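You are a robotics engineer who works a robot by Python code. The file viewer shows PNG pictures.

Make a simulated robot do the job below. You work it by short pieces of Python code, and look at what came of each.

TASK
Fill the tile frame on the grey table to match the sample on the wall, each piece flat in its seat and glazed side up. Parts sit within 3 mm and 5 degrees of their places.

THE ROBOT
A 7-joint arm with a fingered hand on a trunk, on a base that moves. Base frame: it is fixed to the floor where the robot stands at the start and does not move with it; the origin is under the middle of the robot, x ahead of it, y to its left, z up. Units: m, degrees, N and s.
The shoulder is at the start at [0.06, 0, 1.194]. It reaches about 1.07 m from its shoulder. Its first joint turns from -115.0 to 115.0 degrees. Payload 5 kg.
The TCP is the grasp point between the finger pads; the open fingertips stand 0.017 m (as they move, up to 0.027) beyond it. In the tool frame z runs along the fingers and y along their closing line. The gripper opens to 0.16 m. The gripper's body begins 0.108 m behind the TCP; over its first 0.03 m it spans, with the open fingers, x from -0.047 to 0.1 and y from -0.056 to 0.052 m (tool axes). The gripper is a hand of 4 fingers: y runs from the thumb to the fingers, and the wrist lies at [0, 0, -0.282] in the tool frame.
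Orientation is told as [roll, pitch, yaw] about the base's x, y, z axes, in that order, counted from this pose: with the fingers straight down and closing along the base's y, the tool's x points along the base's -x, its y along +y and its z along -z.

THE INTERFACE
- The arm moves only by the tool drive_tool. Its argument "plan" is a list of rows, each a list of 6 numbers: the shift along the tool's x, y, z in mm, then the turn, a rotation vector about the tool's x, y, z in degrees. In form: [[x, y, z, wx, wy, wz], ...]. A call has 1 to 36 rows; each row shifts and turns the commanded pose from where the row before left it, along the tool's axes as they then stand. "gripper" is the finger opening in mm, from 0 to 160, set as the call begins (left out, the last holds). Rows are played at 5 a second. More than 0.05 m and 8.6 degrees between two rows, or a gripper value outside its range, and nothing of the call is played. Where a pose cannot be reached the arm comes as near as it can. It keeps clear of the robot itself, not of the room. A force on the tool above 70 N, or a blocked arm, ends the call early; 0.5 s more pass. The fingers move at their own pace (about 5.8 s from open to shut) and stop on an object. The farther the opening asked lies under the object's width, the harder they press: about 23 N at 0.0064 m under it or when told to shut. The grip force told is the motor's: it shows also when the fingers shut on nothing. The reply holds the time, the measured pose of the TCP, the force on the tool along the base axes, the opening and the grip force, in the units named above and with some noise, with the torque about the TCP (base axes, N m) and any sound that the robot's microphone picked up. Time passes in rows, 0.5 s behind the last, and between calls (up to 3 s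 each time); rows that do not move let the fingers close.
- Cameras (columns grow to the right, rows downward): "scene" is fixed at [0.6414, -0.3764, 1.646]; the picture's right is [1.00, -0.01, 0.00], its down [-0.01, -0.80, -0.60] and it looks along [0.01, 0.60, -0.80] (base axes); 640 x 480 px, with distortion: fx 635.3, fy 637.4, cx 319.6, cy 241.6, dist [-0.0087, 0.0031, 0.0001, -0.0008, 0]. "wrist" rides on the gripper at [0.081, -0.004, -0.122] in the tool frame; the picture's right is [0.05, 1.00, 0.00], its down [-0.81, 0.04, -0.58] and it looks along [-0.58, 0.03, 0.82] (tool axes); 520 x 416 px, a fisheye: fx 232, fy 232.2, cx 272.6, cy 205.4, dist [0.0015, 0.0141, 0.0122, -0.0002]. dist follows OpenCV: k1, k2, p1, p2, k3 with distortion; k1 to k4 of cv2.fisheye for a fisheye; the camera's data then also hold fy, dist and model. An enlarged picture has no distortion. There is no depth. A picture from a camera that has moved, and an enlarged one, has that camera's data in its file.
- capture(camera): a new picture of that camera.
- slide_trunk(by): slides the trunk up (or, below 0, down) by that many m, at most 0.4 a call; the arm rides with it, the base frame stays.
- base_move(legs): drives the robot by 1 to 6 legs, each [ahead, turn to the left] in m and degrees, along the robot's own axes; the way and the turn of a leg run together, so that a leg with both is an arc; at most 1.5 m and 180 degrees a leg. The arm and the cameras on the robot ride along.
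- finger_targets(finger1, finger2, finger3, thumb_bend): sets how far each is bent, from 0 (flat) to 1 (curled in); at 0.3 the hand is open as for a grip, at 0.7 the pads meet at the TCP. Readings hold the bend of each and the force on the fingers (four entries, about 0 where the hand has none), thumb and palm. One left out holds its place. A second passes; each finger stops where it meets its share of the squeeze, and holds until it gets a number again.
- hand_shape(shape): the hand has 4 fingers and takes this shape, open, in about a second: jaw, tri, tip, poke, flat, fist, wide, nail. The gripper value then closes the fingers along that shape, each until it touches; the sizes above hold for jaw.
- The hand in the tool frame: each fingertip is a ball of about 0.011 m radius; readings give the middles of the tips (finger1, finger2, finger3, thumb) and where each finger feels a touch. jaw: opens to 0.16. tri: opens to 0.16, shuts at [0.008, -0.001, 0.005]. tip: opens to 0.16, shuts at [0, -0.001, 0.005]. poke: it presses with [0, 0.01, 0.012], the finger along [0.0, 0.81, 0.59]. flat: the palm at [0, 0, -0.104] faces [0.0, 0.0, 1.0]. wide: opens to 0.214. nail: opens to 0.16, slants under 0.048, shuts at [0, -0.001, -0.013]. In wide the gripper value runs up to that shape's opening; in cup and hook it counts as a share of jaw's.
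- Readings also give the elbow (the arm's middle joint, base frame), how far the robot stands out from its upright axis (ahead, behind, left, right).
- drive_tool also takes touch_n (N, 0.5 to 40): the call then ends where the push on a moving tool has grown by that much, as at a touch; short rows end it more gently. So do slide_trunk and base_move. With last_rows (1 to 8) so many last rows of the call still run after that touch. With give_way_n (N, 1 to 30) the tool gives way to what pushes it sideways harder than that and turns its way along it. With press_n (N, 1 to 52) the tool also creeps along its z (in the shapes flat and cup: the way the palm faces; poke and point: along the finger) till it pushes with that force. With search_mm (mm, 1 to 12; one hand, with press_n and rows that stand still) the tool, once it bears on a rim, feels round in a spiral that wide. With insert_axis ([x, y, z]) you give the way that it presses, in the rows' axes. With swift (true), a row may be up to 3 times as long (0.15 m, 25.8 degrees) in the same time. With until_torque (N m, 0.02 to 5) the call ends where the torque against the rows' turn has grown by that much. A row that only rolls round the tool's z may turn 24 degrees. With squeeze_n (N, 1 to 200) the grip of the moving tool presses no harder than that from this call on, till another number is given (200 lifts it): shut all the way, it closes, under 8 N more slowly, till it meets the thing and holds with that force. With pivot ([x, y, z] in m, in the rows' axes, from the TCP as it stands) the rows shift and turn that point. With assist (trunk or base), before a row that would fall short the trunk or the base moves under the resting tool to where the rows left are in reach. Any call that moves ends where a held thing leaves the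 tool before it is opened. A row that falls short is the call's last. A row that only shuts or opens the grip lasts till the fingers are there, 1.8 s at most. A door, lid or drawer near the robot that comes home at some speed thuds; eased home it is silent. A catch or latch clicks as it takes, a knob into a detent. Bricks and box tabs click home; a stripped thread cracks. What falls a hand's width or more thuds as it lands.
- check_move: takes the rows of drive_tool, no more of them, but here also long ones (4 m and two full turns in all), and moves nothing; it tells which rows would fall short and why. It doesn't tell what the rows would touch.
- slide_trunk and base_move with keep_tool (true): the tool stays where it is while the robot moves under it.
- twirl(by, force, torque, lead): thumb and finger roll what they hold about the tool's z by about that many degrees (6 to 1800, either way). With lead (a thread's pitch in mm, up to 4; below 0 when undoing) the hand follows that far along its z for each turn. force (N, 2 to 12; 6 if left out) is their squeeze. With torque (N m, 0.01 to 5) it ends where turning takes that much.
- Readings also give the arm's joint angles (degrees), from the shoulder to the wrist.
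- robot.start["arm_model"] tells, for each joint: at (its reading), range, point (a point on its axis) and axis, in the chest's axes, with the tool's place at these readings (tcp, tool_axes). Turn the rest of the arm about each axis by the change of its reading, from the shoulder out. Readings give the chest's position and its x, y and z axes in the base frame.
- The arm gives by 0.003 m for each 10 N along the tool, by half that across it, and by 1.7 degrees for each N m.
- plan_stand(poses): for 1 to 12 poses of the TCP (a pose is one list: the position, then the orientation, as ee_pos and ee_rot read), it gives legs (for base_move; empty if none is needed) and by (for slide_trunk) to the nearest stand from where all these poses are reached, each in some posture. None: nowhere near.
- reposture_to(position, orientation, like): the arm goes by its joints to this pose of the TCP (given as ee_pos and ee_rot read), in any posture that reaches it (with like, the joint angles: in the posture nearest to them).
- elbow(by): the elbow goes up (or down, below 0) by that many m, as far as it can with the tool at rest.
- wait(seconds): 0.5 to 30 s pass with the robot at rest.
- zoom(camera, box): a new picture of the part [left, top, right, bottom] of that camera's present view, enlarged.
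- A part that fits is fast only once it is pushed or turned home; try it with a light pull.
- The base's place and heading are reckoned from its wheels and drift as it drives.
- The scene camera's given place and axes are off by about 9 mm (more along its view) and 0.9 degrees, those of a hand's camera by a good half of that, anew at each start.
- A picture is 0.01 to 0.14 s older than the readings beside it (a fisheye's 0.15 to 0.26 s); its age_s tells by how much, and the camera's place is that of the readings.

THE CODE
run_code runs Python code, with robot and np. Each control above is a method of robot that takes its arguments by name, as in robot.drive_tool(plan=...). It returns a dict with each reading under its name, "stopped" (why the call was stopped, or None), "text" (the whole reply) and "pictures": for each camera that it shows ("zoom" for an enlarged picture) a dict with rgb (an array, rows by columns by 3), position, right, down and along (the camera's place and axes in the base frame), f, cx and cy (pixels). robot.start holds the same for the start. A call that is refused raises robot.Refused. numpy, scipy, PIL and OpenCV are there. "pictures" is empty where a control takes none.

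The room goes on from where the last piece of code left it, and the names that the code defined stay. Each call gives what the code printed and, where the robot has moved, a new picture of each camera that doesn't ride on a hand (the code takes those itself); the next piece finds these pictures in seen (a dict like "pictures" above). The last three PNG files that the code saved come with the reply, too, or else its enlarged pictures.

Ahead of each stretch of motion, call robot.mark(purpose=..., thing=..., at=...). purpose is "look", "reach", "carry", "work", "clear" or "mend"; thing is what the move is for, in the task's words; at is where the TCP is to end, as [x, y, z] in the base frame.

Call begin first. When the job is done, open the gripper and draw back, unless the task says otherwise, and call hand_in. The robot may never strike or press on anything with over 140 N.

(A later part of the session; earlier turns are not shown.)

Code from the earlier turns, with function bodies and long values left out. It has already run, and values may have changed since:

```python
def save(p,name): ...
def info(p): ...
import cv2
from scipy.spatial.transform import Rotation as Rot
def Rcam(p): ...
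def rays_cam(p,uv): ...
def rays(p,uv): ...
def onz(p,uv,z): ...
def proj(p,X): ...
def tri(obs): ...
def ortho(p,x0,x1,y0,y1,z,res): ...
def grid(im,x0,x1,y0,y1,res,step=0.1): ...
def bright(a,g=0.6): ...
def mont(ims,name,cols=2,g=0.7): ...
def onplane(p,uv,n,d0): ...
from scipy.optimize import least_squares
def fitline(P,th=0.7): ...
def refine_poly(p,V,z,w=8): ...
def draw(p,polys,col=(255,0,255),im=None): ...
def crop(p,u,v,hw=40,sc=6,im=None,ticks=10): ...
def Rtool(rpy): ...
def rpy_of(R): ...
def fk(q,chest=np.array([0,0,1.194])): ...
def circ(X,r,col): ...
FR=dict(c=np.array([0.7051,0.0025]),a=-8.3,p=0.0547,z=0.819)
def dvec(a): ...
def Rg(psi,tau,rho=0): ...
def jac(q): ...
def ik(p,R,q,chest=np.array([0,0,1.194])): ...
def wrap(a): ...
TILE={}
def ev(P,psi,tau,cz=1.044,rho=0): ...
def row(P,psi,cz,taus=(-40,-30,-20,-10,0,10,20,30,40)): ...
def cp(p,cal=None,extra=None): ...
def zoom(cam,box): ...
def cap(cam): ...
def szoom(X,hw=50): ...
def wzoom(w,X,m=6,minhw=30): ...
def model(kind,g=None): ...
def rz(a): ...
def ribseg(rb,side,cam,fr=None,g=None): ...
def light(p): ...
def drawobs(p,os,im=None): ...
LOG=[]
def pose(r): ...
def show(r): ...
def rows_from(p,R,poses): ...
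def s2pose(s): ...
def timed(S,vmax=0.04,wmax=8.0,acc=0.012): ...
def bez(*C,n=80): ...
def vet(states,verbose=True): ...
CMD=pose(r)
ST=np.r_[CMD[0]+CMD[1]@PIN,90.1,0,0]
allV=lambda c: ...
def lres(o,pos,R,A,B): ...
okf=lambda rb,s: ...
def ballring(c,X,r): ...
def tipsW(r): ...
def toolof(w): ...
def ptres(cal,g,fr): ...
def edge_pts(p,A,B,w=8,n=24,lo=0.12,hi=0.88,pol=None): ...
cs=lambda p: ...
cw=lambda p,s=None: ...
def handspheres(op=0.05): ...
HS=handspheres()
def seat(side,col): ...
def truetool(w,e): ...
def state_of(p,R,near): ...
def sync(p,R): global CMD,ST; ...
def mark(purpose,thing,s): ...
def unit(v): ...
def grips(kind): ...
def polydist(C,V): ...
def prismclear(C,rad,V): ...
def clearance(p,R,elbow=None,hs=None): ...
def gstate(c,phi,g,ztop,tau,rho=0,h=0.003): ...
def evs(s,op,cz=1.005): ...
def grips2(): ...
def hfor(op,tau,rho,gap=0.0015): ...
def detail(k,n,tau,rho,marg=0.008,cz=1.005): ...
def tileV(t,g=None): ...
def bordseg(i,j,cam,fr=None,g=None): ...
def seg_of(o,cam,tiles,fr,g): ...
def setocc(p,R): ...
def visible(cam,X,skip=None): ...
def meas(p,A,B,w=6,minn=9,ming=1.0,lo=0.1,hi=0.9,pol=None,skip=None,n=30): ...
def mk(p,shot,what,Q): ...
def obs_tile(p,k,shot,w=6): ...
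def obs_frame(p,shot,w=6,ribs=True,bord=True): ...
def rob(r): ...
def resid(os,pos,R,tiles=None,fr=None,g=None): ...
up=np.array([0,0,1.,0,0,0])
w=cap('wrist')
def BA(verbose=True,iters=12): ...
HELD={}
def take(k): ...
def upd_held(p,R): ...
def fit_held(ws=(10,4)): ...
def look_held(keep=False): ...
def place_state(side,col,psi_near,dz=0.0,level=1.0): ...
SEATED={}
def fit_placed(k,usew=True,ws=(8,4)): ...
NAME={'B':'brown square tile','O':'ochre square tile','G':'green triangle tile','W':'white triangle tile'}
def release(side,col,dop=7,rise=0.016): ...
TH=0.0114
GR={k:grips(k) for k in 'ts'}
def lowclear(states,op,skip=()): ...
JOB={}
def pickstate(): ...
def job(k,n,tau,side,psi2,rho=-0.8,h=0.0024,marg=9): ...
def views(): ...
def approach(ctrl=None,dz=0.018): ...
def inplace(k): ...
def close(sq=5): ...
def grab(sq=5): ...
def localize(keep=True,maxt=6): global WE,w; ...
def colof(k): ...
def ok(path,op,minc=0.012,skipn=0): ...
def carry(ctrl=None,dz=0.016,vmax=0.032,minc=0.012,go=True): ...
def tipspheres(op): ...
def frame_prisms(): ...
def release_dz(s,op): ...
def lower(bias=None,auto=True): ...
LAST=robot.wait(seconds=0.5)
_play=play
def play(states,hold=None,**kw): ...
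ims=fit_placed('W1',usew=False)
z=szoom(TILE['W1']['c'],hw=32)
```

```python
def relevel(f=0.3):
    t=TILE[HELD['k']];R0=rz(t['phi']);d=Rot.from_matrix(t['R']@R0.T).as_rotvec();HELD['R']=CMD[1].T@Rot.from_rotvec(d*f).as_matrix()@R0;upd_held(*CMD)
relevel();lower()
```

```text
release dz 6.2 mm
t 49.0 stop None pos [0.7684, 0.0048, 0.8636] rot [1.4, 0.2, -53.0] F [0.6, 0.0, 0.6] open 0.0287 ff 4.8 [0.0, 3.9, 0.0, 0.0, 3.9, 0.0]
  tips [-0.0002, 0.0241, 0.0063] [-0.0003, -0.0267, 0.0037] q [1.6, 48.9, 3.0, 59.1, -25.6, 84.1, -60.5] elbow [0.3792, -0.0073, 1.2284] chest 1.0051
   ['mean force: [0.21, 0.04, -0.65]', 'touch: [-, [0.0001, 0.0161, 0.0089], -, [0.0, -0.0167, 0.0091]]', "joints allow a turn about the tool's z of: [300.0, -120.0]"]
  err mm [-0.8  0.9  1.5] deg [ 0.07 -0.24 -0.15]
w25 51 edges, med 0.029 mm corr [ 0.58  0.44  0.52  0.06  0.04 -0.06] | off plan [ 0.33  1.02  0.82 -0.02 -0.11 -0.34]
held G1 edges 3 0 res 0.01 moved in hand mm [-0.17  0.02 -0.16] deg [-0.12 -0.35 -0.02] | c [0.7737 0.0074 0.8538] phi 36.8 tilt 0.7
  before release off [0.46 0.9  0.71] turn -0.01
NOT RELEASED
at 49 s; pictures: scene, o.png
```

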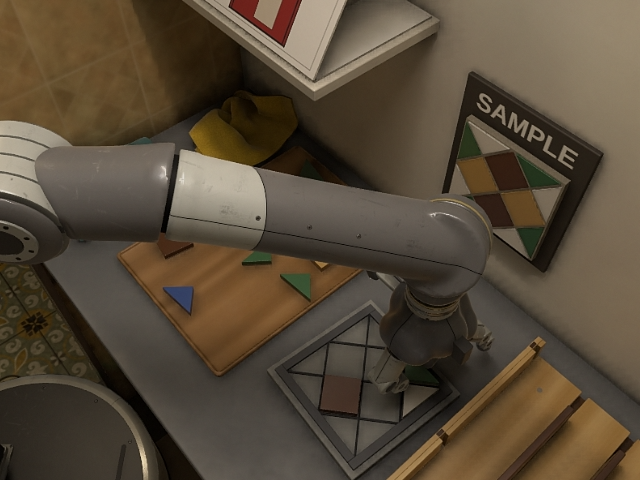

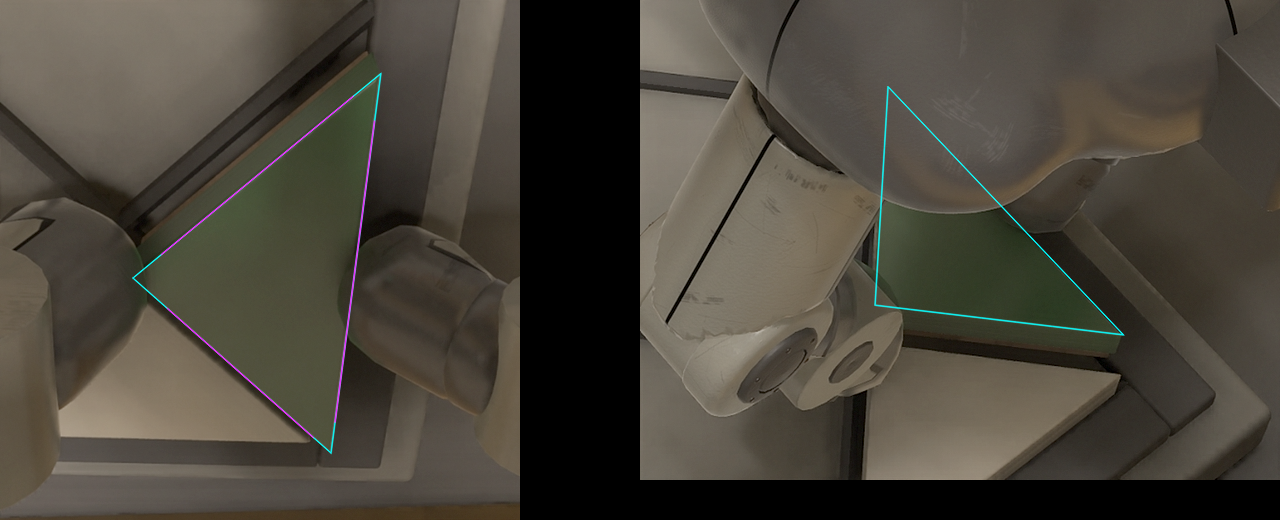

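```python
def trim(bias=None,auto=True,tol=0.9):
    k=JOB['k'];side=JOB['side'];c,ph=seat(side,k[0]);t=TILE[k];dz=release_dz(place_state(side,k[0],JOB['psi2']),LAST['opening'])
    b=dvec(ph)*-(bias if bias is not None else 0.0006 if t['kind']=='t' else 0);tgt=c+b+[0,0,TH+dz]
    s=ST+np.r_[tgt-t['c'],-((t['phi']-ph+45)%90-45),0,0];mark('carry',NAME[k[0]],s)
    play([(ST+s)/2,s],touch_n=3.5)
    a,_=look_held();e=(t['c']-tgt)*1000;da=(t['phi']-ph+45)%90-45;print('  before release off',e.round(2),'turn %.2f'%da)
    if auto and np.hypot(*e[:2])<tol and abs(da)<1 and e[2]<1.8: a+=release(side,k[0])
    else: print('NOT RELEASED')
    mont(a,'o.png')
trim()
```

```text
t 50.0 stop None pos [0.769, 0.0033, 0.8626] rot [1.4, 0.2, -53.0] F [0.1, 0.4, -1.2] open 0.0287 ff 5.1 [0.1, 4.0, 0.1, 0.1, 3.9, 0.1]
  tips [-0.0002, 0.0241, 0.0063] [-0.0003, -0.0267, 0.0037] q [1.7, 49.0, 3.0, 59.2, -25.5, 84.0, -60.5] elbow [0.3806, -0.0059, 1.2291] chest 1.0051
   ['mean force: [-0.06, 0.32, -0.15]', 'touch: [-, [0.0, 0.0156, 0.0091], -, [0.0, -0.0175, 0.0091]]', "joints allow a turn about the tool's z of: [300.0, -120.0]"]
  err mm [ 0.1 -0.7  0.4] deg [-0.05  0.1  -0.14]
w26 52 edges, med 0.027 mm corr [ 0.21  0.4   1.62  0.01  0.04 -0.01] | off plan [ 0.6  -0.18 -0.46 -0.03  0.03 -0.  ]
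held G1 edges 3 0 res 0.09 moved in hand mm [ 0.02 -0.19 -0.76] deg [-0.07 -1.08  0.15] | c [0.7736 0.0061 0.8534] phi 36.6 tilt 1.6
  before release off [ 0.42 -0.3   0.29] turn -0.20
t 52.5 stop None pos [0.7688, 0.0044, 0.8772] rot [1.4, 0.2, -53.0] F [-0.2, -0.7, -1.4] open 0.0348 ff 0.1 [0.1, 0.0, 0.0, 0.0, 0.0, 0.0]
  tips [-0.0002, 0.0279, 0.0054] [0.0, -0.0295, 0.0042] q [1.5, 48.4, 2.9, 57.9, -26.2, 86.3, -61.4] elbow [0.3768, -0.0051, 1.2306] chest 1.0051
   ['mean force: [-0.08, -0.04, -0.24]', "joints allow a turn about the tool's z of: [300.0, -120.0]"]
  err mm [-0.7  0.6 -0.6] deg [-0.07  0.08 -0.11]
w27 46 edges, med 0.023 mm corr [-0.8  -0.2   0.05  0.01 -0.04 -0.05] | off plan [ 0.36  0.46 -0.16  0.02 -0.02 -0.05]
seated G1 ('far', 'G') edges [1, 3] off mm [ 0.03 -0.17 -0.03] turn -0.1 tilt 0.3
at 53 s; pictures: scene, o.png
```

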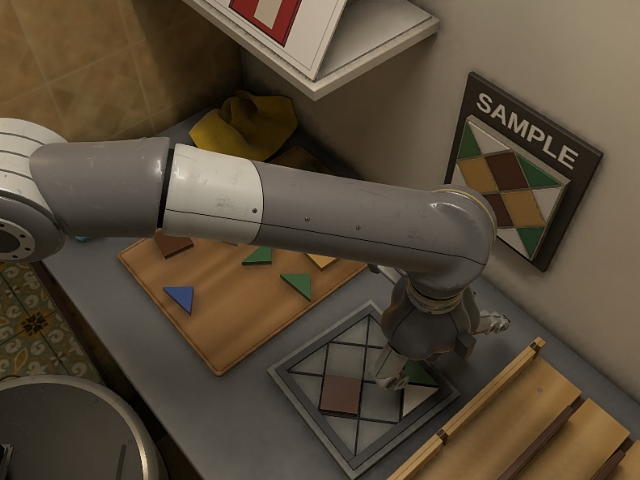

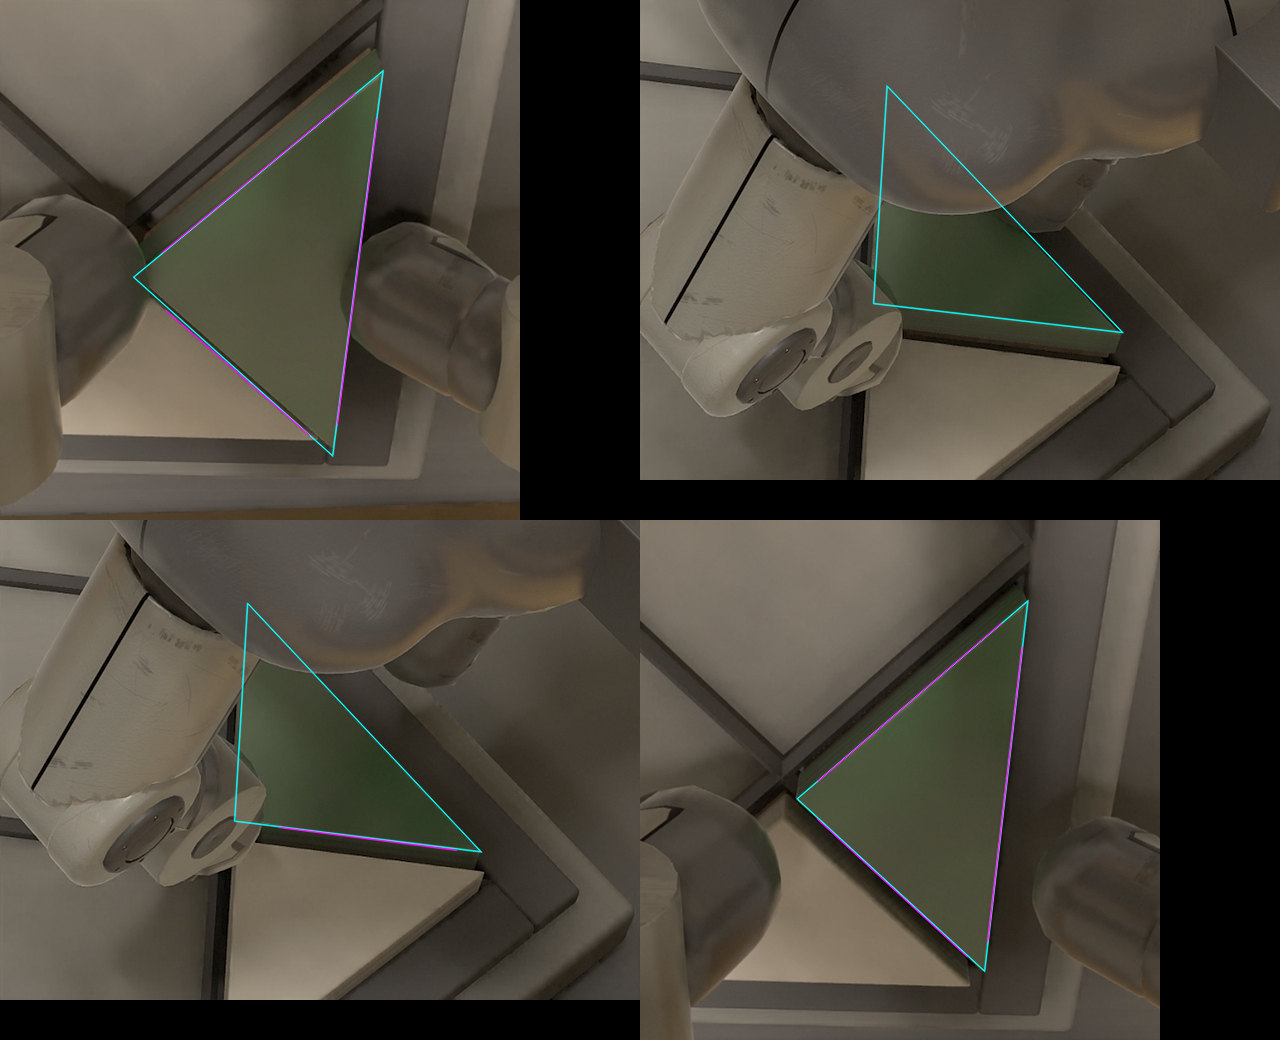

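```python
for l in LOG: print(l['t'],l['opening'],l['finger_force'],l['bend'],l['fingertips'][0],l['fingertips'][2])
```

```text
7.7 0.0478 0.1 [0.03, 0.58, 0.03, 0.58] [0.0295, 0.1218, -0.012] [-0.0298, 0.122, -0.0118]
9.3 0.048 0.1 [0.03, 0.58, 0.03, 0.58] [0.0295, 0.1218, -0.012] [-0.0298, 0.122, -0.0118]
12.1 0.0592 0.1 [0.03, 0.55, 0.03, 0.55] [0.0295, 0.1218, -0.012] [-0.0298, 0.122, -0.0118]
13.7 0.0596 0.0 [0.03, 0.55, 0.03, 0.55] [0.0295, 0.1218, -0.012] [-0.0298, 0.122, -0.0118]
15.7 0.0445 5.6 [0.22, 0.59, 0.22, 0.59] [0.0298, 0.1007, 0.0016] [-0.0309, 0.1007, 0.0021]
17.0 0.0445 4.7 [0.23, 0.59, 0.23, 0.59] [0.0298, 0.1007, 0.0016] [-0.0309, 0.1007, 0.0021]
19.7 0.0445 5.0 [0.23, 0.59, 0.23, 0.59] [0.0298, 0.1007, 0.0016] [-0.0309, 0.1007, 0.0021]
21.1 0.0445 4.8 [0.23, 0.59, 0.23, 0.59] [0.0298, 0.1007, 0.0016] [-0.0309, 0.1007, 0.0021]
22.9 0.0509 0.1 [0.01, 0.57, 0.01, 0.57] [0.0298, 0.1237, -0.0142] [-0.0299, 0.1242, -0.0132]
26.8 0.0567 0.1 [0.02, 0.56, 0.02, 0.56] [0.03, 0.1223, -0.0132] [-0.0302, 0.1224, -0.0135]
28.1 0.0567 0.0 [0.02, 0.56, 0.02, 0.56] [0.03, 0.1223, -0.0132] [-0.0302, 0.1224, -0.0135]
29.4 0.0441 5.2 [0.11, 0.59, 0.11, 0.59] [0.0301, 0.1119, -0.0037] [-0.0301, 0.1121, -0.0033]
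30.7 0.0438 4.7 [0.16, 0.59, 0.16, 0.59] [0.0297, 0.1047, 0.0002] [-0.0311, 0.1051, 0.0004]
34.4 0.0438 5.0 [0.16, 0.59, 0.16, 0.59] [0.0297, 0.1047, 0.0002] [-0.0311, 0.1051, 0.0004]
35.6 0.0438 4.4 [0.16, 0.59, 0.16, 0.59] [0.0297, 0.1047, 0.0002] [-0.0311, 0.1051, 0.0004]
38.0 0.0485 0.0 [0.02, 0.57, 0.04, 0.58] [0.0301, 0.124, -0.0145] [-0.0304, 0.1203, -0.0108]
40.9 0.0404 0.1 [0.01, 0.6, 0.03, 0.6] [0.0299, 0.1256, -0.015] [-0.0298, 0.1225, -0.0114]
42.7 0.0404 0.0 [0.01, 0.6, 0.03, 0.6] [0.0299, 0.1256, -0.015] [-0.0298, 0.1225, -0.0114]
44.0 0.0291 5.1 [0.1, 0.63, 0.1, 0.62] [0.0302, 0.1156, -0.0076] [-0.03, 0.115, -0.0074]
47.4 0.0287 5.5 [0.22, 0.63, 0.23, 0.63] [0.0306, 0.1008, 0.0015] [-0.0297, 0.1004, 0.002]
49.0 0.0287 4.8 [0.22, 0.63, 0.23, 0.63] [0.0306, 0.1008, 0.0015] [-0.0297, 0.1004, 0.002]
50.0 0.0287 5.1 [0.22, 0.63, 0.23, 0.63] [0.0306, 0.1008, 0.0015] [-0.0297, 0.1004, 0.002]
52.5 0.0348 0.1 [0.03, 0.61, 0.02, 0.61] [0.0304, 0.122, -0.0118] [-0.031, 0.1232, -0.0148]
at 53 s; pictures: none, as the robot has not moved
```

```python
IDLE=[None]
_hs=handspheres
def handspheres(op=0.05):
    H=_hs(op)
    if IDLE[0] is not None:
        for i0,tip in((18,IDLE[0][2]),(27,IDLE[0][0])):
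            d=np.array([tip[1]-0.122,tip[2]+0.012]);H[i0:i0+9,1:3]+=np.array([1,.92,.84,.76,.66,.56,.45,.3,.15])[:,None]*d
    return H
def setidle(): 
    global HS
    IDLE[0]=LAST['fingertips'];HS=handspheres(LAST['opening'])
def fit_held(ws=(8,4),sp=0.001,sr=0.012):
    k=HELD['k'];p,R=CMD;upd_held(p,R);t=TILE[k];c0=t['c'].copy();R0=t['R'].copy()
    zw=wzoom(w,tileV(t),m=14);zw['extra']=WE;zs=szoom(t['c'],hw=45);cw_=cp(zw,None,WE);cs_=cp(zs);x=np.zeros(6)
    def st(x): t['c']=c0+x[:3];t['R']=cv2.Rodrigues(x[3:].copy())[0]@R0
    for ww in ws:
        oa=obs_tile(zw,k,'h',ww);ob=obs_tile(zs,k,'S',max(3,ww*.7))
        def f(x):
            st(x);return np.r_[rob(resid(oa,cw_['position'],Rcam(cw_))/.0002) if oa else [],rob(resid(ob,cs_['position'],Rcam(cs_))/.0003) if ob else [],x/np.r_[sp,sp,sp*.4,sr*.5,sr*.5,sr*2]]
        s=least_squares(f,x,x_scale=1e-3);x=s.x;st(x)
    HELD.update(c=R.T@(t['c']-p),R=R.T@t['R']);upd_held(p,R)
    print('held',k,'edges',len(oa),len(ob),'res',(np.abs(s.fun[:-6]).mean()*.2).round(2),'moved in hand mm',(R.T@x[:3]*1000).round(2),'deg',np.degrees(R.T@x[3:]).round(2),'| c',t['c'],'phi %.1f'%t['phi'],'tilt %.1f'%np.degrees(np.arccos(min(1,t['R'][2,2]))))
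    return [drawobs(zw,oa,draw(cw_,[tileV(t)],(0,255,255))),drawobs(zs,ob,draw(cs_,[tileV(t)],(0,255,255)))]
def look_held(keep=False):
    setidle();upd_held(*CMD);ims=localize(keep=keep);return fit_held((6,3) if keep else (3,),sp=.0007 if keep else .0004),ims
_show=show
def show(r): _show(r);print('  bend',r['bend'])
for k in SEATED: TILE[k]['unsure']=True
BA(False);localize(keep=False);setidle()
s=job('G2','a1',11,'right',62)
hov=s+up*0.018
approach([ST+up*0.02+[0,0,0,-10,6,0],hov+up*0.03+[-0.01,-0.03,0,0,4,0]])
```

```text
w28 46 edges, med 0.023 mm corr [-1.08 -0.17 -0.14 -0.02 -0.04 -0.04] | off plan [-0.22 -0.17  0.21 -0.01 -0.03 -0.01]
pick [  0.6061   0.1695   0.8393 -19.0976  11.      -0.8   ] op 57.4 clear {'G2': np.float64(3.5)}
rows 12 clear {'wall': 73, 'shelf': 31, 'sample': 60, 'rack': 34} J6 56.0 88.0 J7 -63.0 8.0 | every row is in reach
  tiles {}
t 55.5 stop None pos [0.6045, 0.1672, 0.8659] rot [0.2, 11.2, -109.4] F [1.1, 0.1, 0.1] open 0.0563 ff 0.0 [0.0, 0.0, 0.0, 0.0, 0.1, 0.0]
  tips [0.0001, 0.0396, 0.0061] [-0.0004, -0.0412, 0.0042] q [-14.1, 24.5, -1.7, 101.2, -1.9, 56.9, 8.5] elbow [0.2493, 0.046, 1.3398] chest 1.0051
   ['mean force: [0.05, 0.2, 0.08]', "joints allow a turn about the tool's z of: [260.0, -220.0]"]
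  bend [0.02, 0.56, 0.02, 0.56]
  err mm [-1.6 -1.2  2.1] deg [ 0.39  0.5  -0.34]
w29 26 edges, med 0.063 mm corr [-0.12 -0.69  0.76  0.03  0.11  0.09] | off plan [ 0.95  0.59  2.33 -0.32  0.05  0.29]
at 56 s; pictures: scene, o.png
```

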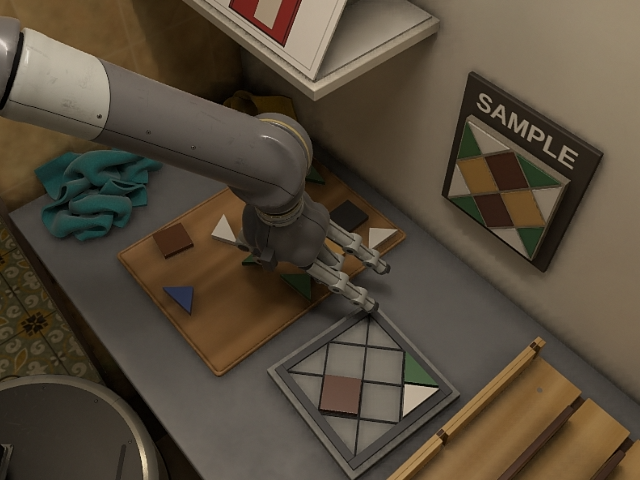

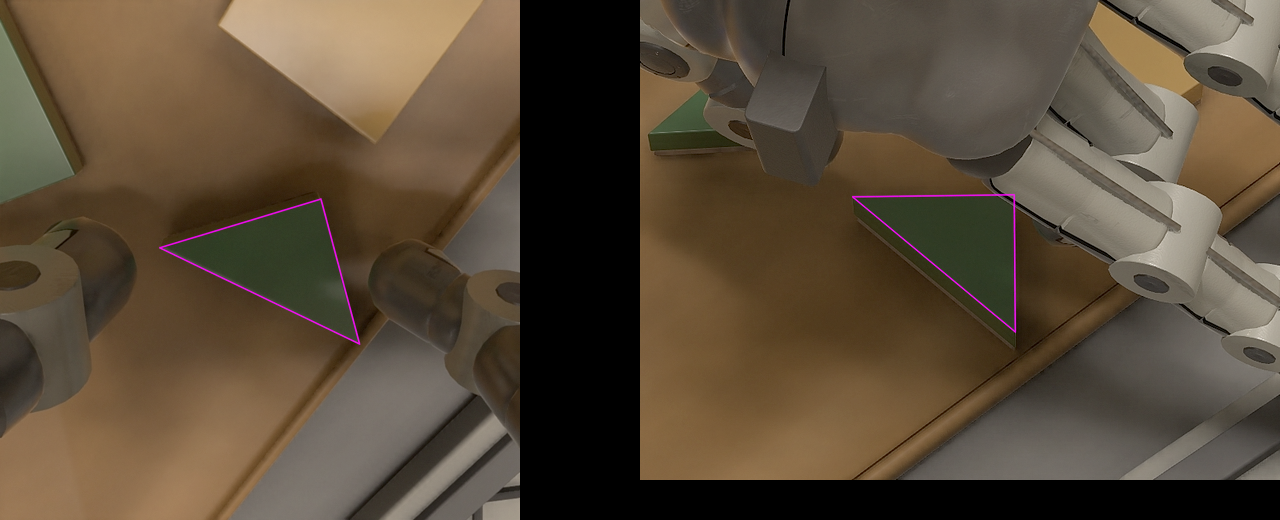

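```python
def close(sq=5,under=9):
    k=JOB['k'];play([],hold=1,gripper=round(JOB['g']['op']*1000-under,1),squeeze_n=sq)
    if LAST['finger_force']<2: play([],hold=2)
    setidle();TILE[k]['unsure']=True;localize(keep=False);take(k);mont(fit_held((14,8,4)),'o1.png')
grab();print(LAST['fingertips'])
```

```text
t 57.4 stop stopped in row 7: the force on the tool changed by as much as was asked; the commanded pose now lies on the row's line, as far along as the tool got pos [0.6054, 0.1677, 0.8459] rot [1.0, 10.7, -108.7] F [-0.4, 0.0, -0.2] open 0.0566 ff 0.0 [0.0, 0.0, 0.1, 0.0, 0.4, 0.0]
  tips [0.0001, 0.0396, 0.0061] [-0.0004, -0.0412, 0.0042] q [-15.6, 25.8, -3.5, 102.4, 0.0, 53.8, 7.8] elbow [0.2552, 0.0511, 1.3346] chest 1.0047
   ['touch: [-, -, -, [-0.0081, -0.0454, 0.0183]]', "joints allow a turn about the tool's z of: [260.0, -220.0]", "stopped in row 7: the force on the tool changed by as much as was asked; the commanded pose now lies on the row's line, as far along as the tool got"]
  bend [0.02, 0.56, 0.02, 0.56]
  err mm [0. 0. 0.] deg [0. 0. 0.]
w30 20 edges, med 0.070 mm corr [ 0.22 -0.9  -0.94  0.05  0.01  0.02] | off plan [ 1.49  0.09  0.12  0.27 -0.17 -0.27]
  at grasp, off [ 0.8 -0.6  0.3]
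  tile check 3 edges, max 0.18 mm
t 58.5 stop None pos [0.6053, 0.1678, 0.846] rot [1.0, 10.7, -108.7] F [0.6, 0.0, -0.1] open 0.0447 ff 5.1 [0.0, 3.5, 0.4, 0.0, 4.6, 0.1]
  tips [-0.0004, 0.0315, 0.0068] [0.0, -0.0356, 0.0035] q [-15.6, 25.8, -3.5, 102.4, 0.0, 53.8, 7.8] elbow [0.2552, 0.0511, 1.3346] chest 1.0047
   ['mean force: [-0.47, 0.08, 0.3]', 'touch: [-, [-0.0038, 0.0248, 0.0084], [-0.0317, 0.117, 0.0013], [-0.0009, -0.0275, 0.0093]]', "joints allow a turn about the tool's z of: [260.0, -220.0]"]
  bend [0.09, 0.59, 0.09, 0.59]
  err mm [-1.6  0.  -0. ] deg [-0.09  0.12 -0.06]
w31 17 edges, med 0.050 mm corr [ 0.27 -0.78 -0.98  0.05  0.04  0.03] | off plan [ 0.01 -0.    0.18  0.01  0.01 -0.03]
held G2 edges 3 2 res 0.06 moved in hand mm [-0.47  1.16  0.07] deg [-0.1  -0.03  0.43] | c [0.6142 0.161  0.8368] phi -135.0 tilt 0.0
[[0.0299, 0.1166, -0.0083], [-0.0004, 0.0315, 0.0068], [-0.0304, 0.1171, -0.008], [0.0, -0.0356, 0.0035]]
at 59 s; pictures: scene, o1.png
```

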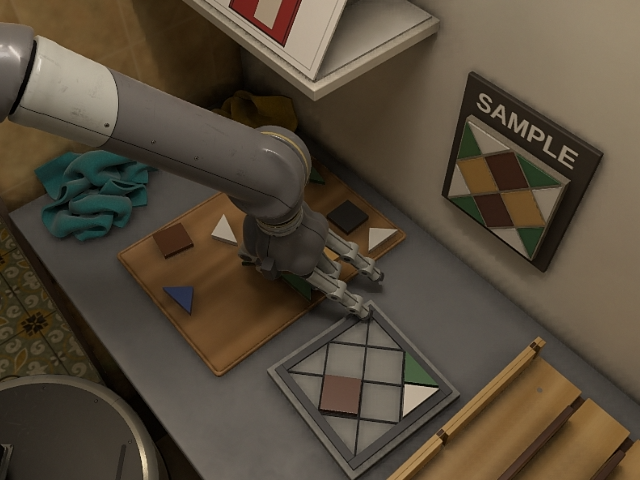

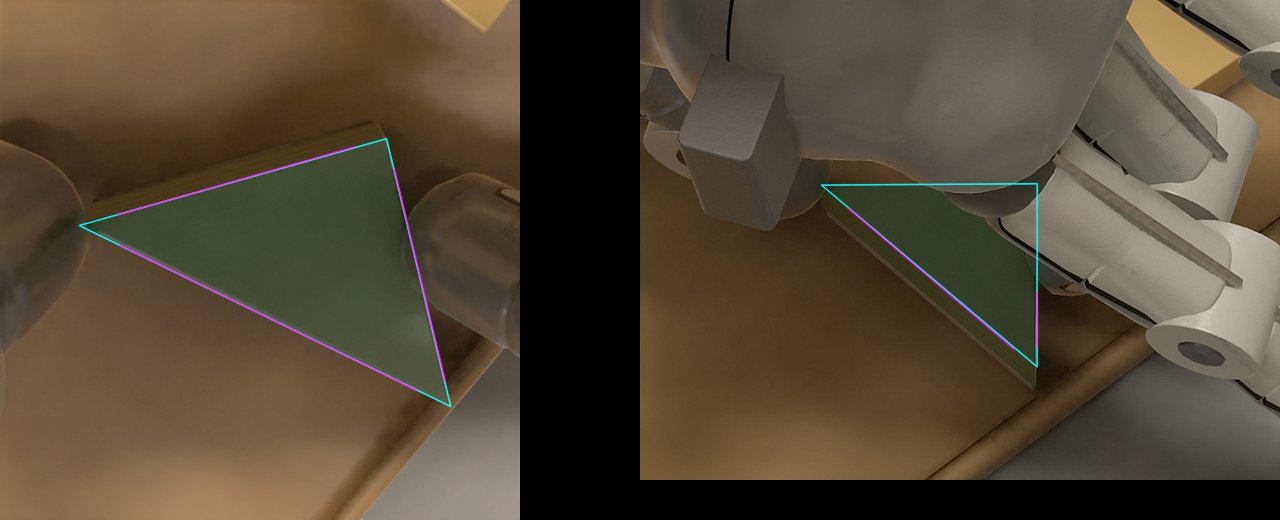

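```python
def tipspheres(op):
    d=(op-0.048)/2;hs=handspheres(op)
    return np.vstack([hs,[[x*a,y,0.0171,0.0015] for x in(-1,0,1) for a,y in((.006,0.0335+d),(.007,-0.0415-d))]])
carry([ST+up*0.035,ST+up*0.045+[0,-0.06,0,0,0,0]]);print(LAST['fingertips'])
```

```text
hover [ 0.6988 -0.0798  0.8659 62.9798 10.8567 -1.0787]
rows 16 clear {'shelf': 35, 'rack': 30} J6 54.0 98.0 J7 -104.0 8.0 | every row is in reach
  tiles {}
t 62.3 stop None pos [0.6995, -0.081, 0.873] rot [0.9, 10.8, -27.2] F [0.3, 0.1, -0.4] open 0.0445 ff 5.2 [0.1, 3.9, 0.1, 0.0, 4.1, 0.0]
  tips [-0.0004, 0.0315, 0.0068] [0.0, -0.0356, 0.0035] q [12.8, 46.8, 7.2, 62.6, -30.2, 96.8, -99.4] elbow [0.364, -0.0605, 1.2393] chest 1.0047
   ['mean force: [-0.14, 0.02, -0.12]', 'touch: [-, [-0.0039, 0.0251, 0.0084], -, [0.0005, -0.0268, 0.0089]]', "joints allow a turn about the tool's z of: [350.0, -80.0]"]
  bend [0.22, 0.59, 0.23, 0.59]
  err mm [-0.4 -1.   0.6] deg [-0.2   0.04 -0.35]
w32 54 edges, med 0.034 mm corr [ 0.37 -0.68 -0.1   0.02  0.15 -0.06] | off plan [-0.82 -0.48 -0.57 -0.18  0.03  0.08]
held G2 edges 3 0 res 0.04 moved in hand mm [-0.11  0.18 -0.04] deg [-0.06  0.    0.15] | c [ 0.707  -0.0741  0.8624] phi -53.6 tilt 0.1
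seat (array([ 0.7076, -0.0737,  0.8355]), np.float64(-53.23284359149153))
[[0.0299, 0.0995, 0.0021], [-0.0004, 0.0315, 0.0068], [-0.0301, 0.0997, 0.0017], [0.0, -0.0356, 0.0035]]
at 62 s; pictures: scene, o.png
```

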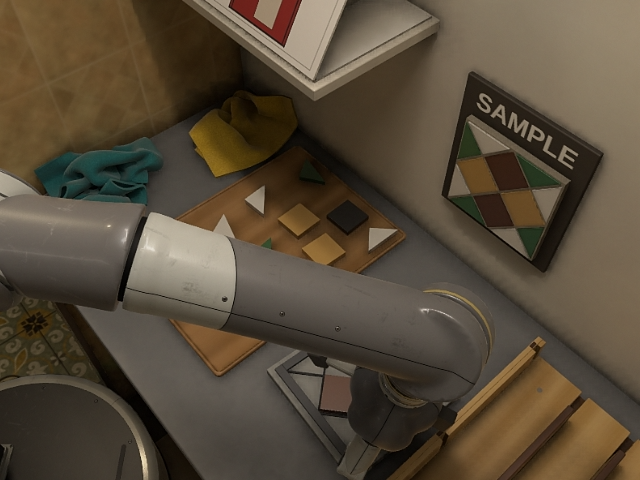

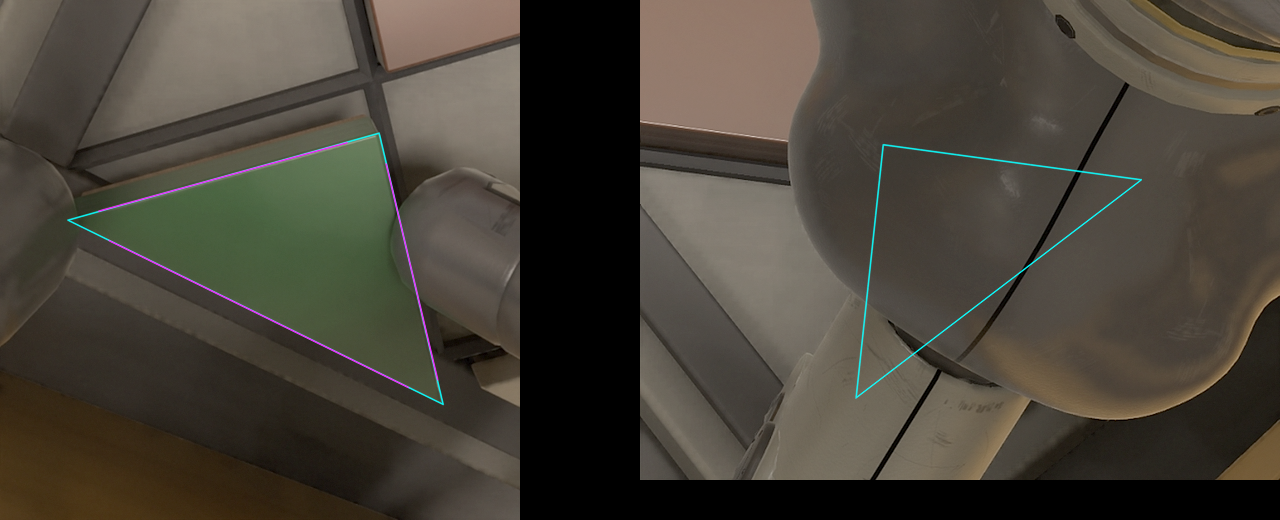

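```python
def stretch():
    global LAST
    LAST=robot.finger_targets(finger1=0.0,finger3=0.0);show(LAST);print(LAST['fingertips']);setidle()
stretch()
a,_=look_held(keep=False);mont(a,'o.png')
```

```text
t 63.3 stop None pos [0.6995, -0.0809, 0.8732] rot [0.9, 10.8, -27.2] F [-0.4, 0.2, 0.0] open 0.1335 ff 3.6 [0.0, 3.8, 0.0, 0.0, 4.0, 0.1]
  tips [-0.0004, 0.0315, 0.0068] [0.0, -0.0356, 0.0035] q [12.8, 46.8, 7.2, 62.6, -30.1, 96.8, -99.4] elbow [0.364, -0.0605, 1.2393] chest 1.0047
   ['mean force: [-0.18, 0.06, -0.27]', 'touch: [-, [-0.0027, 0.0249, 0.0078], -, [0.0006, -0.0261, 0.0077]]']
  bend [0.15, 0.59, 0.15, 0.59]
[[0.0296, 0.1088, -0.0024], [-0.0004, 0.0315, 0.0068], [-0.0296, 0.1088, -0.0026], [0.0, -0.0356, 0.0035]]
w33 59 edges, med 0.033 mm corr [ 0.38 -0.51 -0.1   0.01  0.1  -0.03] | off plan [ 0.15  0.08  0.2  -0.08 -0.03  0.03]
held G2 edges 3 0 res 0.04 moved in hand mm [ 0.01 -0.01  0.  ] deg [-0.02  0.01 -0.  ] | c [ 0.7072 -0.0741  0.8626] phi -53.7 tilt 0.1
at 63 s; pictures: scene, o.png
```

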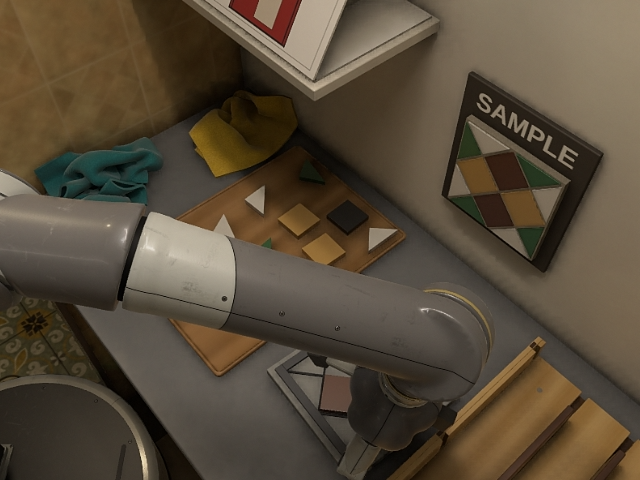

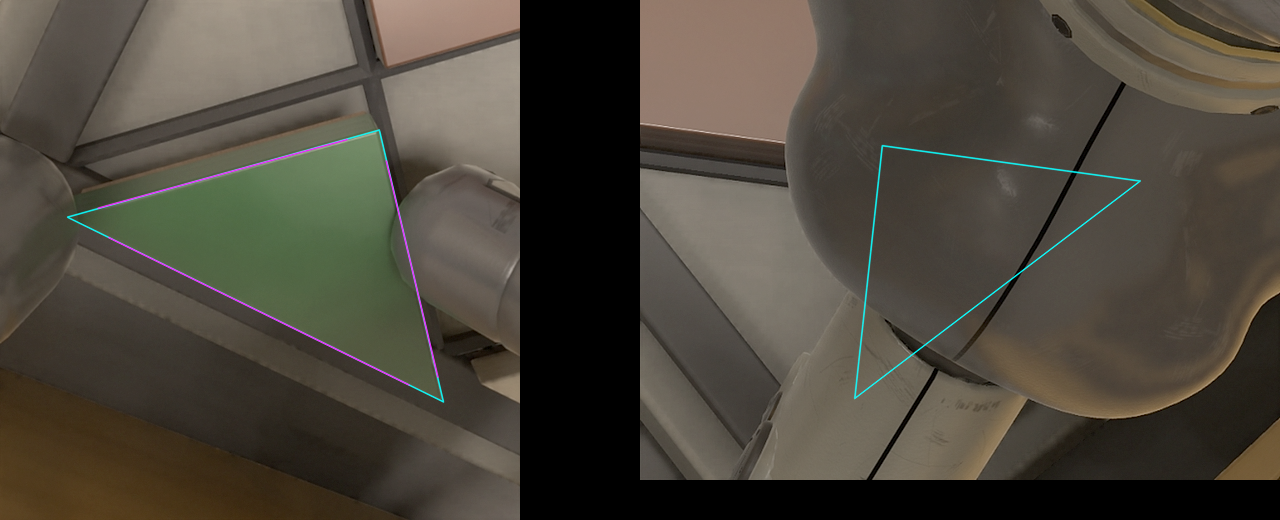

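```python
def fixop():
    LAST['opening_read']=LAST.get('opening_read',LAST['opening']);LAST['opening']=LAST['fingertips'][1][1]-LAST['fingertips'][3][1]-0.0228
def setidle():
    global HS
    fixop();IDLE[0]=LAST['fingertips'];HS=handspheres(LAST['opening'])
setidle();print(release_dz(place_state('right','G',62),LAST['opening']))
IDLE[0]=None;print(release_dz(place_state('right','G',62),LAST['opening']));setidle()
lower(auto=False);print(LAST['fingertips'])
```

```text
0.0045000000000000005
0.0045000000000000005
release dz 4.5 mm
t 64.9 stop None pos [0.6993, -0.079, 0.8607] rot [1.0, 10.8, -26.8] F [0.7, 1.0, 1.8] open 0.1349 ff 5.9 [0.0, 4.0, 0.0, 0.0, 6.2, 0.0]
  tips [-0.0004, 0.0315, 0.0068] [0.0, -0.035, 0.0043] q [12.8, 47.3, 7.3, 63.4, -29.7, 95.2, -99.0] elbow [0.3639, -0.0625, 1.2355] chest 1.0048
   ['mean force: [0.21, -0.12, 0.39]', 'touch: [-, [-0.0031, 0.025, 0.0089], -, [-0.0031, -0.0306, 0.0103]]', "joints allow a turn about the tool's z of: [350.0, -80.0]"]
  bend [0.13, 0.59, 0.14, 0.59]
  err mm [-0.2  0.7  0.2] deg [-0.06 -0.02 -0.13]
w34 59 edges, med 0.053 mm corr [-0.1  -0.99 -0.01  0.08  0.09 -0.05] | off plan [-0.65  0.25  0.86  0.04 -0.01  0.05]
held G2 edges 3 0 res 0.03 moved in hand mm [-0.01 -0.03  0.  ] deg [-0.01  0.02 -0.01] | c [ 0.7067 -0.0731  0.852 ] phi -53.2 tilt 0.0
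  before release off [-0.67  0.23  0.55] turn 0.05
NOT RELEASED
[[0.0301, 0.1105, -0.0042], [-0.0004, 0.0315, 0.0068], [-0.0305, 0.1111, -0.0047], [0.0, -0.035, 0.0043]]
at 65 s; pictures: scene, o.png
```

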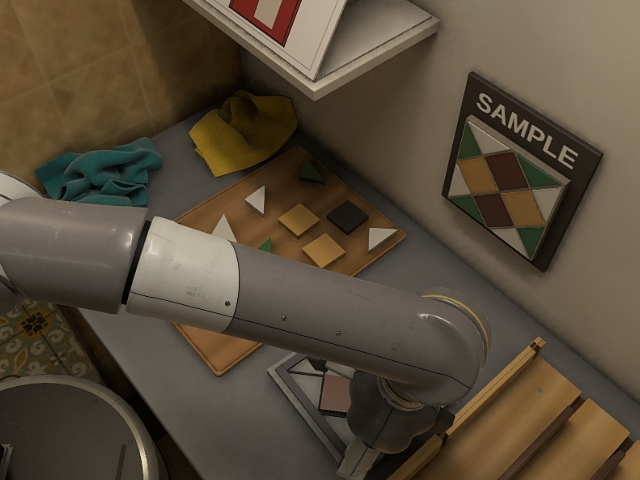

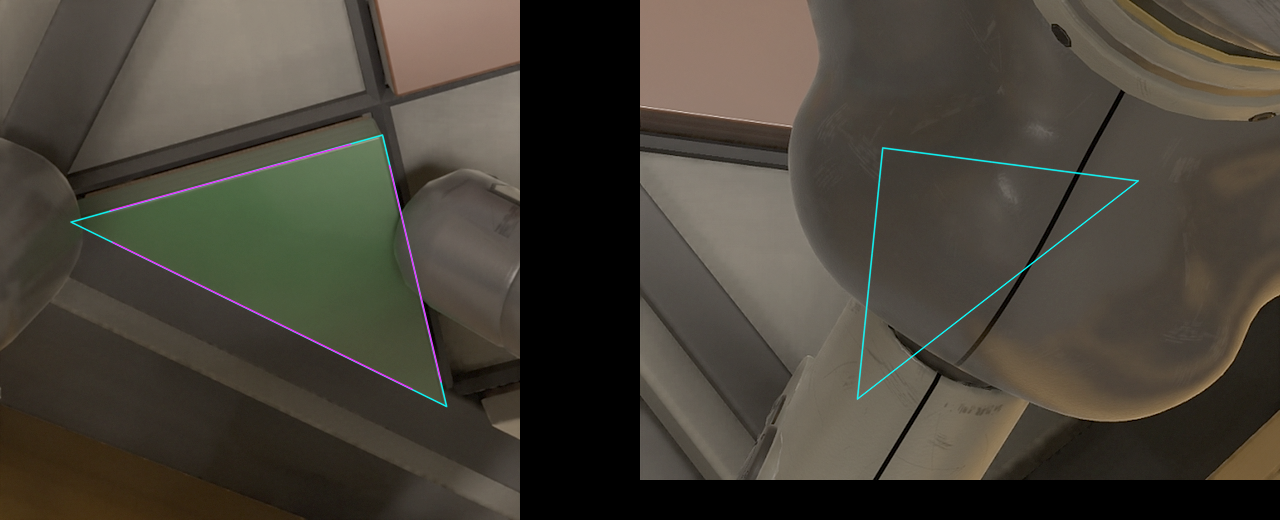

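```python
def release_ft(side,col,db=0.025,rise=0.016):
    global LAST
    k=HELD['k'];goal=ST+up*rise;mark('clear',NAME[k[0]],goal)
    bf=0.7-(LAST['fingertips'][1][1]-0.011)/0.2;bt=0.7-(-LAST['fingertips'][3][1]-0.013)/0.2
    LAST=robot.finger_targets(finger2=round(bf-db,3),thumb_bend=round(bt-db,3));show(LAST)
    if LAST['finger forces'][1]>0.6: print('still holding');return []
    play(timed(bez(ST,goal),vmax=0.008,acc=0.005));setidle()
    t=TILE[k];t.pop('held');t['placed']=True;t['unsure']=True;SEATED[k]=(side,col);t['c'][2]=FR['z']+TH;HELD.clear()
    localize(keep=False);return fit_placed(k)
a=release_ft('right','G')
if a: mont(a,'o.png')
```

```text
t 66.2 stop None pos [0.699, -0.0793, 0.8611] rot [1.0, 10.8, -26.8] F [0.1, -0.1, -0.5] open 0.1543 ff 0.1 [0.0, 0.0, 0.0, 0.1, 0.0, 0.0]
  tips [0.0002, 0.036, 0.0064] [0.0002, -0.0414, 0.0043] q [12.9, 47.3, 7.3, 63.5, -29.7, 95.1, -99.0] elbow [0.3637, -0.0649, 1.2384] chest 1.0047
   ['mean force: [-0.09, 0.31, 0.84]']
  bend [0.01, 0.57, 0.07, 0.56]
t 67.9 stop None pos [0.7001, -0.0788, 0.8772] rot [1.0, 10.8, -26.8] F [0.3, -0.7, 0.2] open 0.1536 ff 0.1 [0.1, 0.0, 0.1, 0.0, 0.0, 0.0]
  tips [0.0002, 0.036, 0.0064] [0.0002, -0.0414, 0.0043] q [12.8, 46.5, 7.2, 62.4, -30.5, 97.5, -100.1] elbow [0.3607, -0.0613, 1.2397] chest 1.0047
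   ['mean force: [-0.12, -0.26, -0.03]', "joints allow a turn about the tool's z of: [350.0, -80.0]"]
  bend [0.02, 0.57, 0.0, 0.56]
  err mm [ 1.3  0.6 -0.2] deg [-0.01 -0.03 -0.17]
w35 62 edges, med 0.032 mm corr [-1.08 -0.2   0.42 -0.01  0.06  0.09] | off plan [-0.18 -0.68 -0.42  0.04  0.03  0.04]
seated G2 ('right', 'G') edges [0, 3] off mm [0.48 0.48 0.28] turn -0.3 tilt 0.1
at 68 s; pictures: scene, o.png
```

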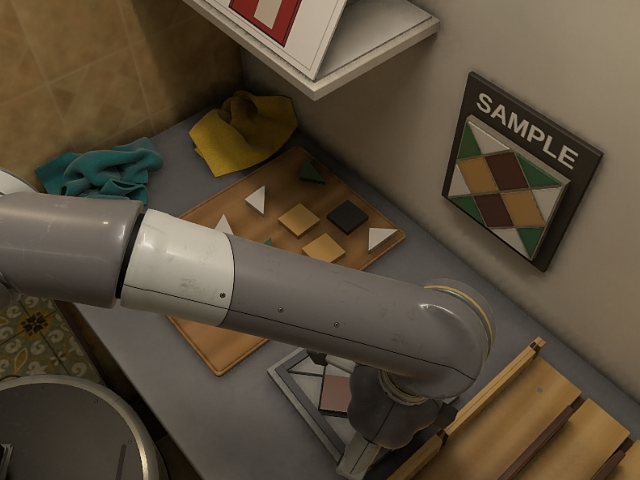

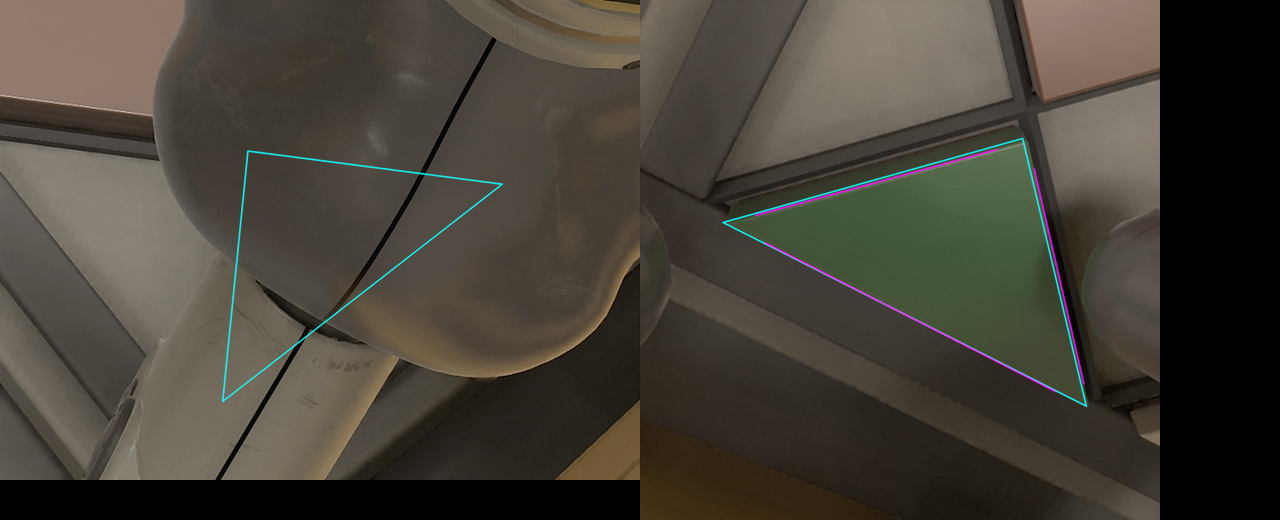

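```python
DROOP=[[0.03,0.1,0.002],None,[-0.03,0.1,0.002]]
def pl_detail(side,col,n,tau,rho=-0.8,h=0.003,quarter=0,cz=1.005):
    c,ph=seat(side,col);g=GR['s' if col in 'BO' else 't'][n] if isinstance(n,str) else n;IDLE[0]=DROOP
    s=gstate(c,ph+quarter,g,FR['z']+TH,tau,rho,h);q,e,ob,cl,C,rad=evs(s,g['op'],cz);q2,e2,ob2,cl2,_,_=evs(s+up*0.025,g['op'],cz);dz=release_dz(s,g['op']-.004)
    IDLE[0]=None;_,_,ob3,cl3,_,_=evs(s,g['op'],cz);dz0=release_dz(s,g['op']-.004)
    print(side,col,n if isinstance(n,str) else '','psi %d tau %d: %s %d / %s %d / %s %d  q4 %d q6 %d q7 %d err %.4f dz %s (%s)'%(s[3],tau,ob,cl*1000,ob2,cl2*1000,ob3,cl3*1000,q2[3],q2[5],q2[6],max(e,e2),dz,dz0))
for a in [('near','G','vr',10),('left','W','v',8),('left','W','w2',8),('near','W','v',8),('near','W','v',20),('near','W','w2',20),('far','W','v',20),('left','W','v',20),('near','W','w2',33),('far','W','w2',33),('left','W','w2',33),('left','G','a1r',30),('left','G','a1r',26),('near','G','a1r',30),('left','G','vr',10),('left','G','v',-10)]: pl_detail(*a)
for side,col in(('left','O'),('right','O')):
    for qn in(0,90,180,270):
        for tau in(-20,20): pl_detail(side,col,'x',tau,quarter=qn)
```

```text
near G vr psi 36 tau 10: rack 109 / rack 113 / rack 108  q4 87 q6 80 q7 -69 err 0.0001 dz 0.00575 (0.00575)
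left W v psi 126 tau 8: shelf 81 / shelf 79 / shelf 81  q4 84 q6 82 q7 -145 err 0.0001 dz 0.01025 (0.01025)
left W w2 psi 103 tau 8: shelf 94 / shelf 92 / shelf 94  q4 85 q6 83 q7 -125 err 0.0000 dz 0.003 (0.003)
near W v psi -143 tau 8: rack 52 / rack 53 / rack 56  q4 87 q6 66 q7 124 err 0.0002 dz 0.0075 (0.0075)
near W v psi -143 tau 20: rack 55 / rack 56 / rack 61  q4 96 q6 54 q7 143 err 0.0001 dz 0.00725 (0.00725)
near W w2 psi -166 tau 20: rack 57 / rack 57 / rack 57  q4 88 q6 67 q7 160 err 0.0001 dz 0.012 (0.012)
far W v psi 36 tau 20: wall 90 / sample 78 / wall 68  q4 52 q6 105 q7 -75 err 0.0000 dz 0.0035 (0.0035)
left W v psi 126 tau 20: shelf 53 / shelf 49 / shelf 53  q4 72 q6 101 q7 -150 err 0.0001 dz 0.01125 (0.01125)
near W w2 psi -166 tau 33: rack 57 / shelf 56 / rack 57  q4 92 q6 68 q7 176 err 0.0001 dz 0.01225 (0.01225)
far W w2 psi 13 tau 33: rack 63 / sample 72 / rack 61  q4 60 q6 99 q7 -60 err 0.0000 dz 0.00375 (0.00375)
left W w2 psi 103 tau 33: shelf 80 / shelf 75 / shelf 80  q4 53 q6 132 q7 -148 err 0.0001 dz 0.00375 (0.00375)
left G a1r psi 62 tau 30: rack 82 / sample 83 / wall 72  q4 25 q6 146 q7 -119 err 0.0000 dz 0.0035 (0.0035)
left G a1r psi 62 tau 26: sample 90 / sample 90 / wall 72  q4 37 q6 130 q7 -109 err 0.0001 dz 0.0035 (0.0035)
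near G a1r psi 152 tau 30: shelf 21 / shelf 10 / shelf 21  q4 78 q6 98 q7 -165 err 0.0000 dz 0.0115 (0.0115)
left G vr psi -53 tau 10: rack 61 / rack 62 / rack 39  q4 88 q6 61 q7 35 err 0.0001 dz 0.0035 (0.0035)
left G v psi 126 tau -10: shelf 90 / shelf 86 / shelf 90  q4 87 q6 62 q7 -145 err 0.0001 dz 0.003 (0.003)
left O x psi -8 tau -20: shelf 11 / shelf 3 / shelf 11  q4 77 q6 84 q7 2 err 0.0001 dz 0.005 (0.0005)
left O x psi -8 tau 20: rack 51 / rack 51 / rack 32  q4 86 q6 71 q7 -30 err 0.0000 dz 0.01325 (0.00025)
left O x psi 81 tau -20: shelf 101 / shelf 94 / shelf 101  q4 104 q6 39 q7 -84 err 0.0001 dz 0.0115 (0.0115)
left O x psi 81 tau 20: rack 90 / rack 100 / rack 90  q4 54 q6 114 q7 -120 err 0.0001 dz 0.01125 (0.01125)
left O x psi -188 tau -20: rack 78 / rack 96 / rack 78  q4 85 q6 74 q7 149 err 0.0000 dz 0.00475 (0.0005)
left O x psi -188 tau 20: shelf 12 / shelf 5 / shelf 12  q4 76 q6 86 q7 180 err 0.0001 dz 0.00025 (0.00025)
left O x psi -98 tau -20: rack 58 / rack 58 / rack 40  q4 54 q6 115 q7 60 err 0.0001 dz 0.01375 (0.01)
left O x psi -98 tau 20: rack 60 / rack 62 / rack 50  q4 104 q6 39 q7 98 err 0.0000 dz 0.01 (0.01)
right O x psi -8 tau -20: rack -11 / rack 4 / rack -7  q4 67 q6 86 q7 -5 err 0.0001 dz 0.0115 (0.0115)
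right O x psi -8 tau 20: rack -11 / rack -11 / rack -11  q4 73 q6 80 q7 -35 err 0.0000 dz 0.01125 (0.01125)
right O x psi 81 tau -20: rack 45 / rack 46 / rack 45  q4 95 q6 42 q7 -94 err 0.0000 dz 0.01225 (0.01225)
right O x psi 81 tau 20: rack 23 / rack 38 / rack 23  q4 29 q6 134 q7 -135 err 0.0000 dz 0.012 (0.012)
right O x psi -188 tau -20: rack 19 / rack 35 / rack 19  q4 71 q6 83 q7 144 err 0.0000 dz 0.01175 (0.01175)
right O x psi -188 tau 20: rack 38 / rack 42 / rack 38  q4 65 q6 89 q7 172 err 0.0001 dz 0.0115 (0.0115)
right O x psi -98 tau -20: rack -11 / rack -11 / rack -11  q4 28 q6 135 q7 44 err 0.0000 dz 0.010750000000000001 (0.010750000000000001)
right O x psi -98 tau 20: rack -11 / rack 4 / rack -7  q4 95 q6 42 q7 87 err 0.0000 dz 0.010750000000000001 (0.010750000000000001)
at 68 s; pictures: none, as the robot has not moved
```

```python
setidle()
s=job('W2','w2',8,'left',103,h=0.0027)
approach()
ims=fit_placed('G2',usew=False);mont(views()+ims,'o.png',cols=3)
```

```text
pick [ 0.4868  0.2691  0.8396  1.0244  8.     -0.8   ] op 33.5 clear {'W2': np.float64(3.4)}
rows 16 clear {'shelf': 32, 'rack': 35} J6 54.0 98.0 J7 -104.0 6.0 | every row is in reach
  tiles {}
t 71.6 stop None pos [0.487, 0.2675, 0.8656] rot [0.8, 8.1, -88.9] F [0.3, 0.2, 0.2] open 0.0318 ff 0.1 [0.0, 0.0, 0.0, 0.0, 0.1, 0.0]
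  tips [-0.0002, 0.0278, 0.0075] [0.0007, -0.0291, 0.0035] q [-22.5, 17.4, 6.8, 111.9, -7.8, 54.3, 9.1] elbow [0.1959, 0.0628, 1.3639] chest 1.0047
   ['mean force: [0.0, -0.1, -0.43]', "joints allow a turn about the tool's z of: [270.0, -220.0]"]
  bend [0.02, 0.62, 0.02, 0.62]
  err mm [-0.3 -0.9  1.5] deg [ 0.1   0.01 -0.04]
w36 15 edges, med 0.034 mm corr [-0.26 -0.6  -0.42  0.03 -0.05  0.13] | off plan [ 0.96  0.92  1.44  0.04  0.08 -0.01]
seated G2 ('right', 'G') edges [3] off mm [ 0.45  0.56 -0.18] turn -0.3 tilt 0.7
at 72 s; pictures: scene, o.png
```

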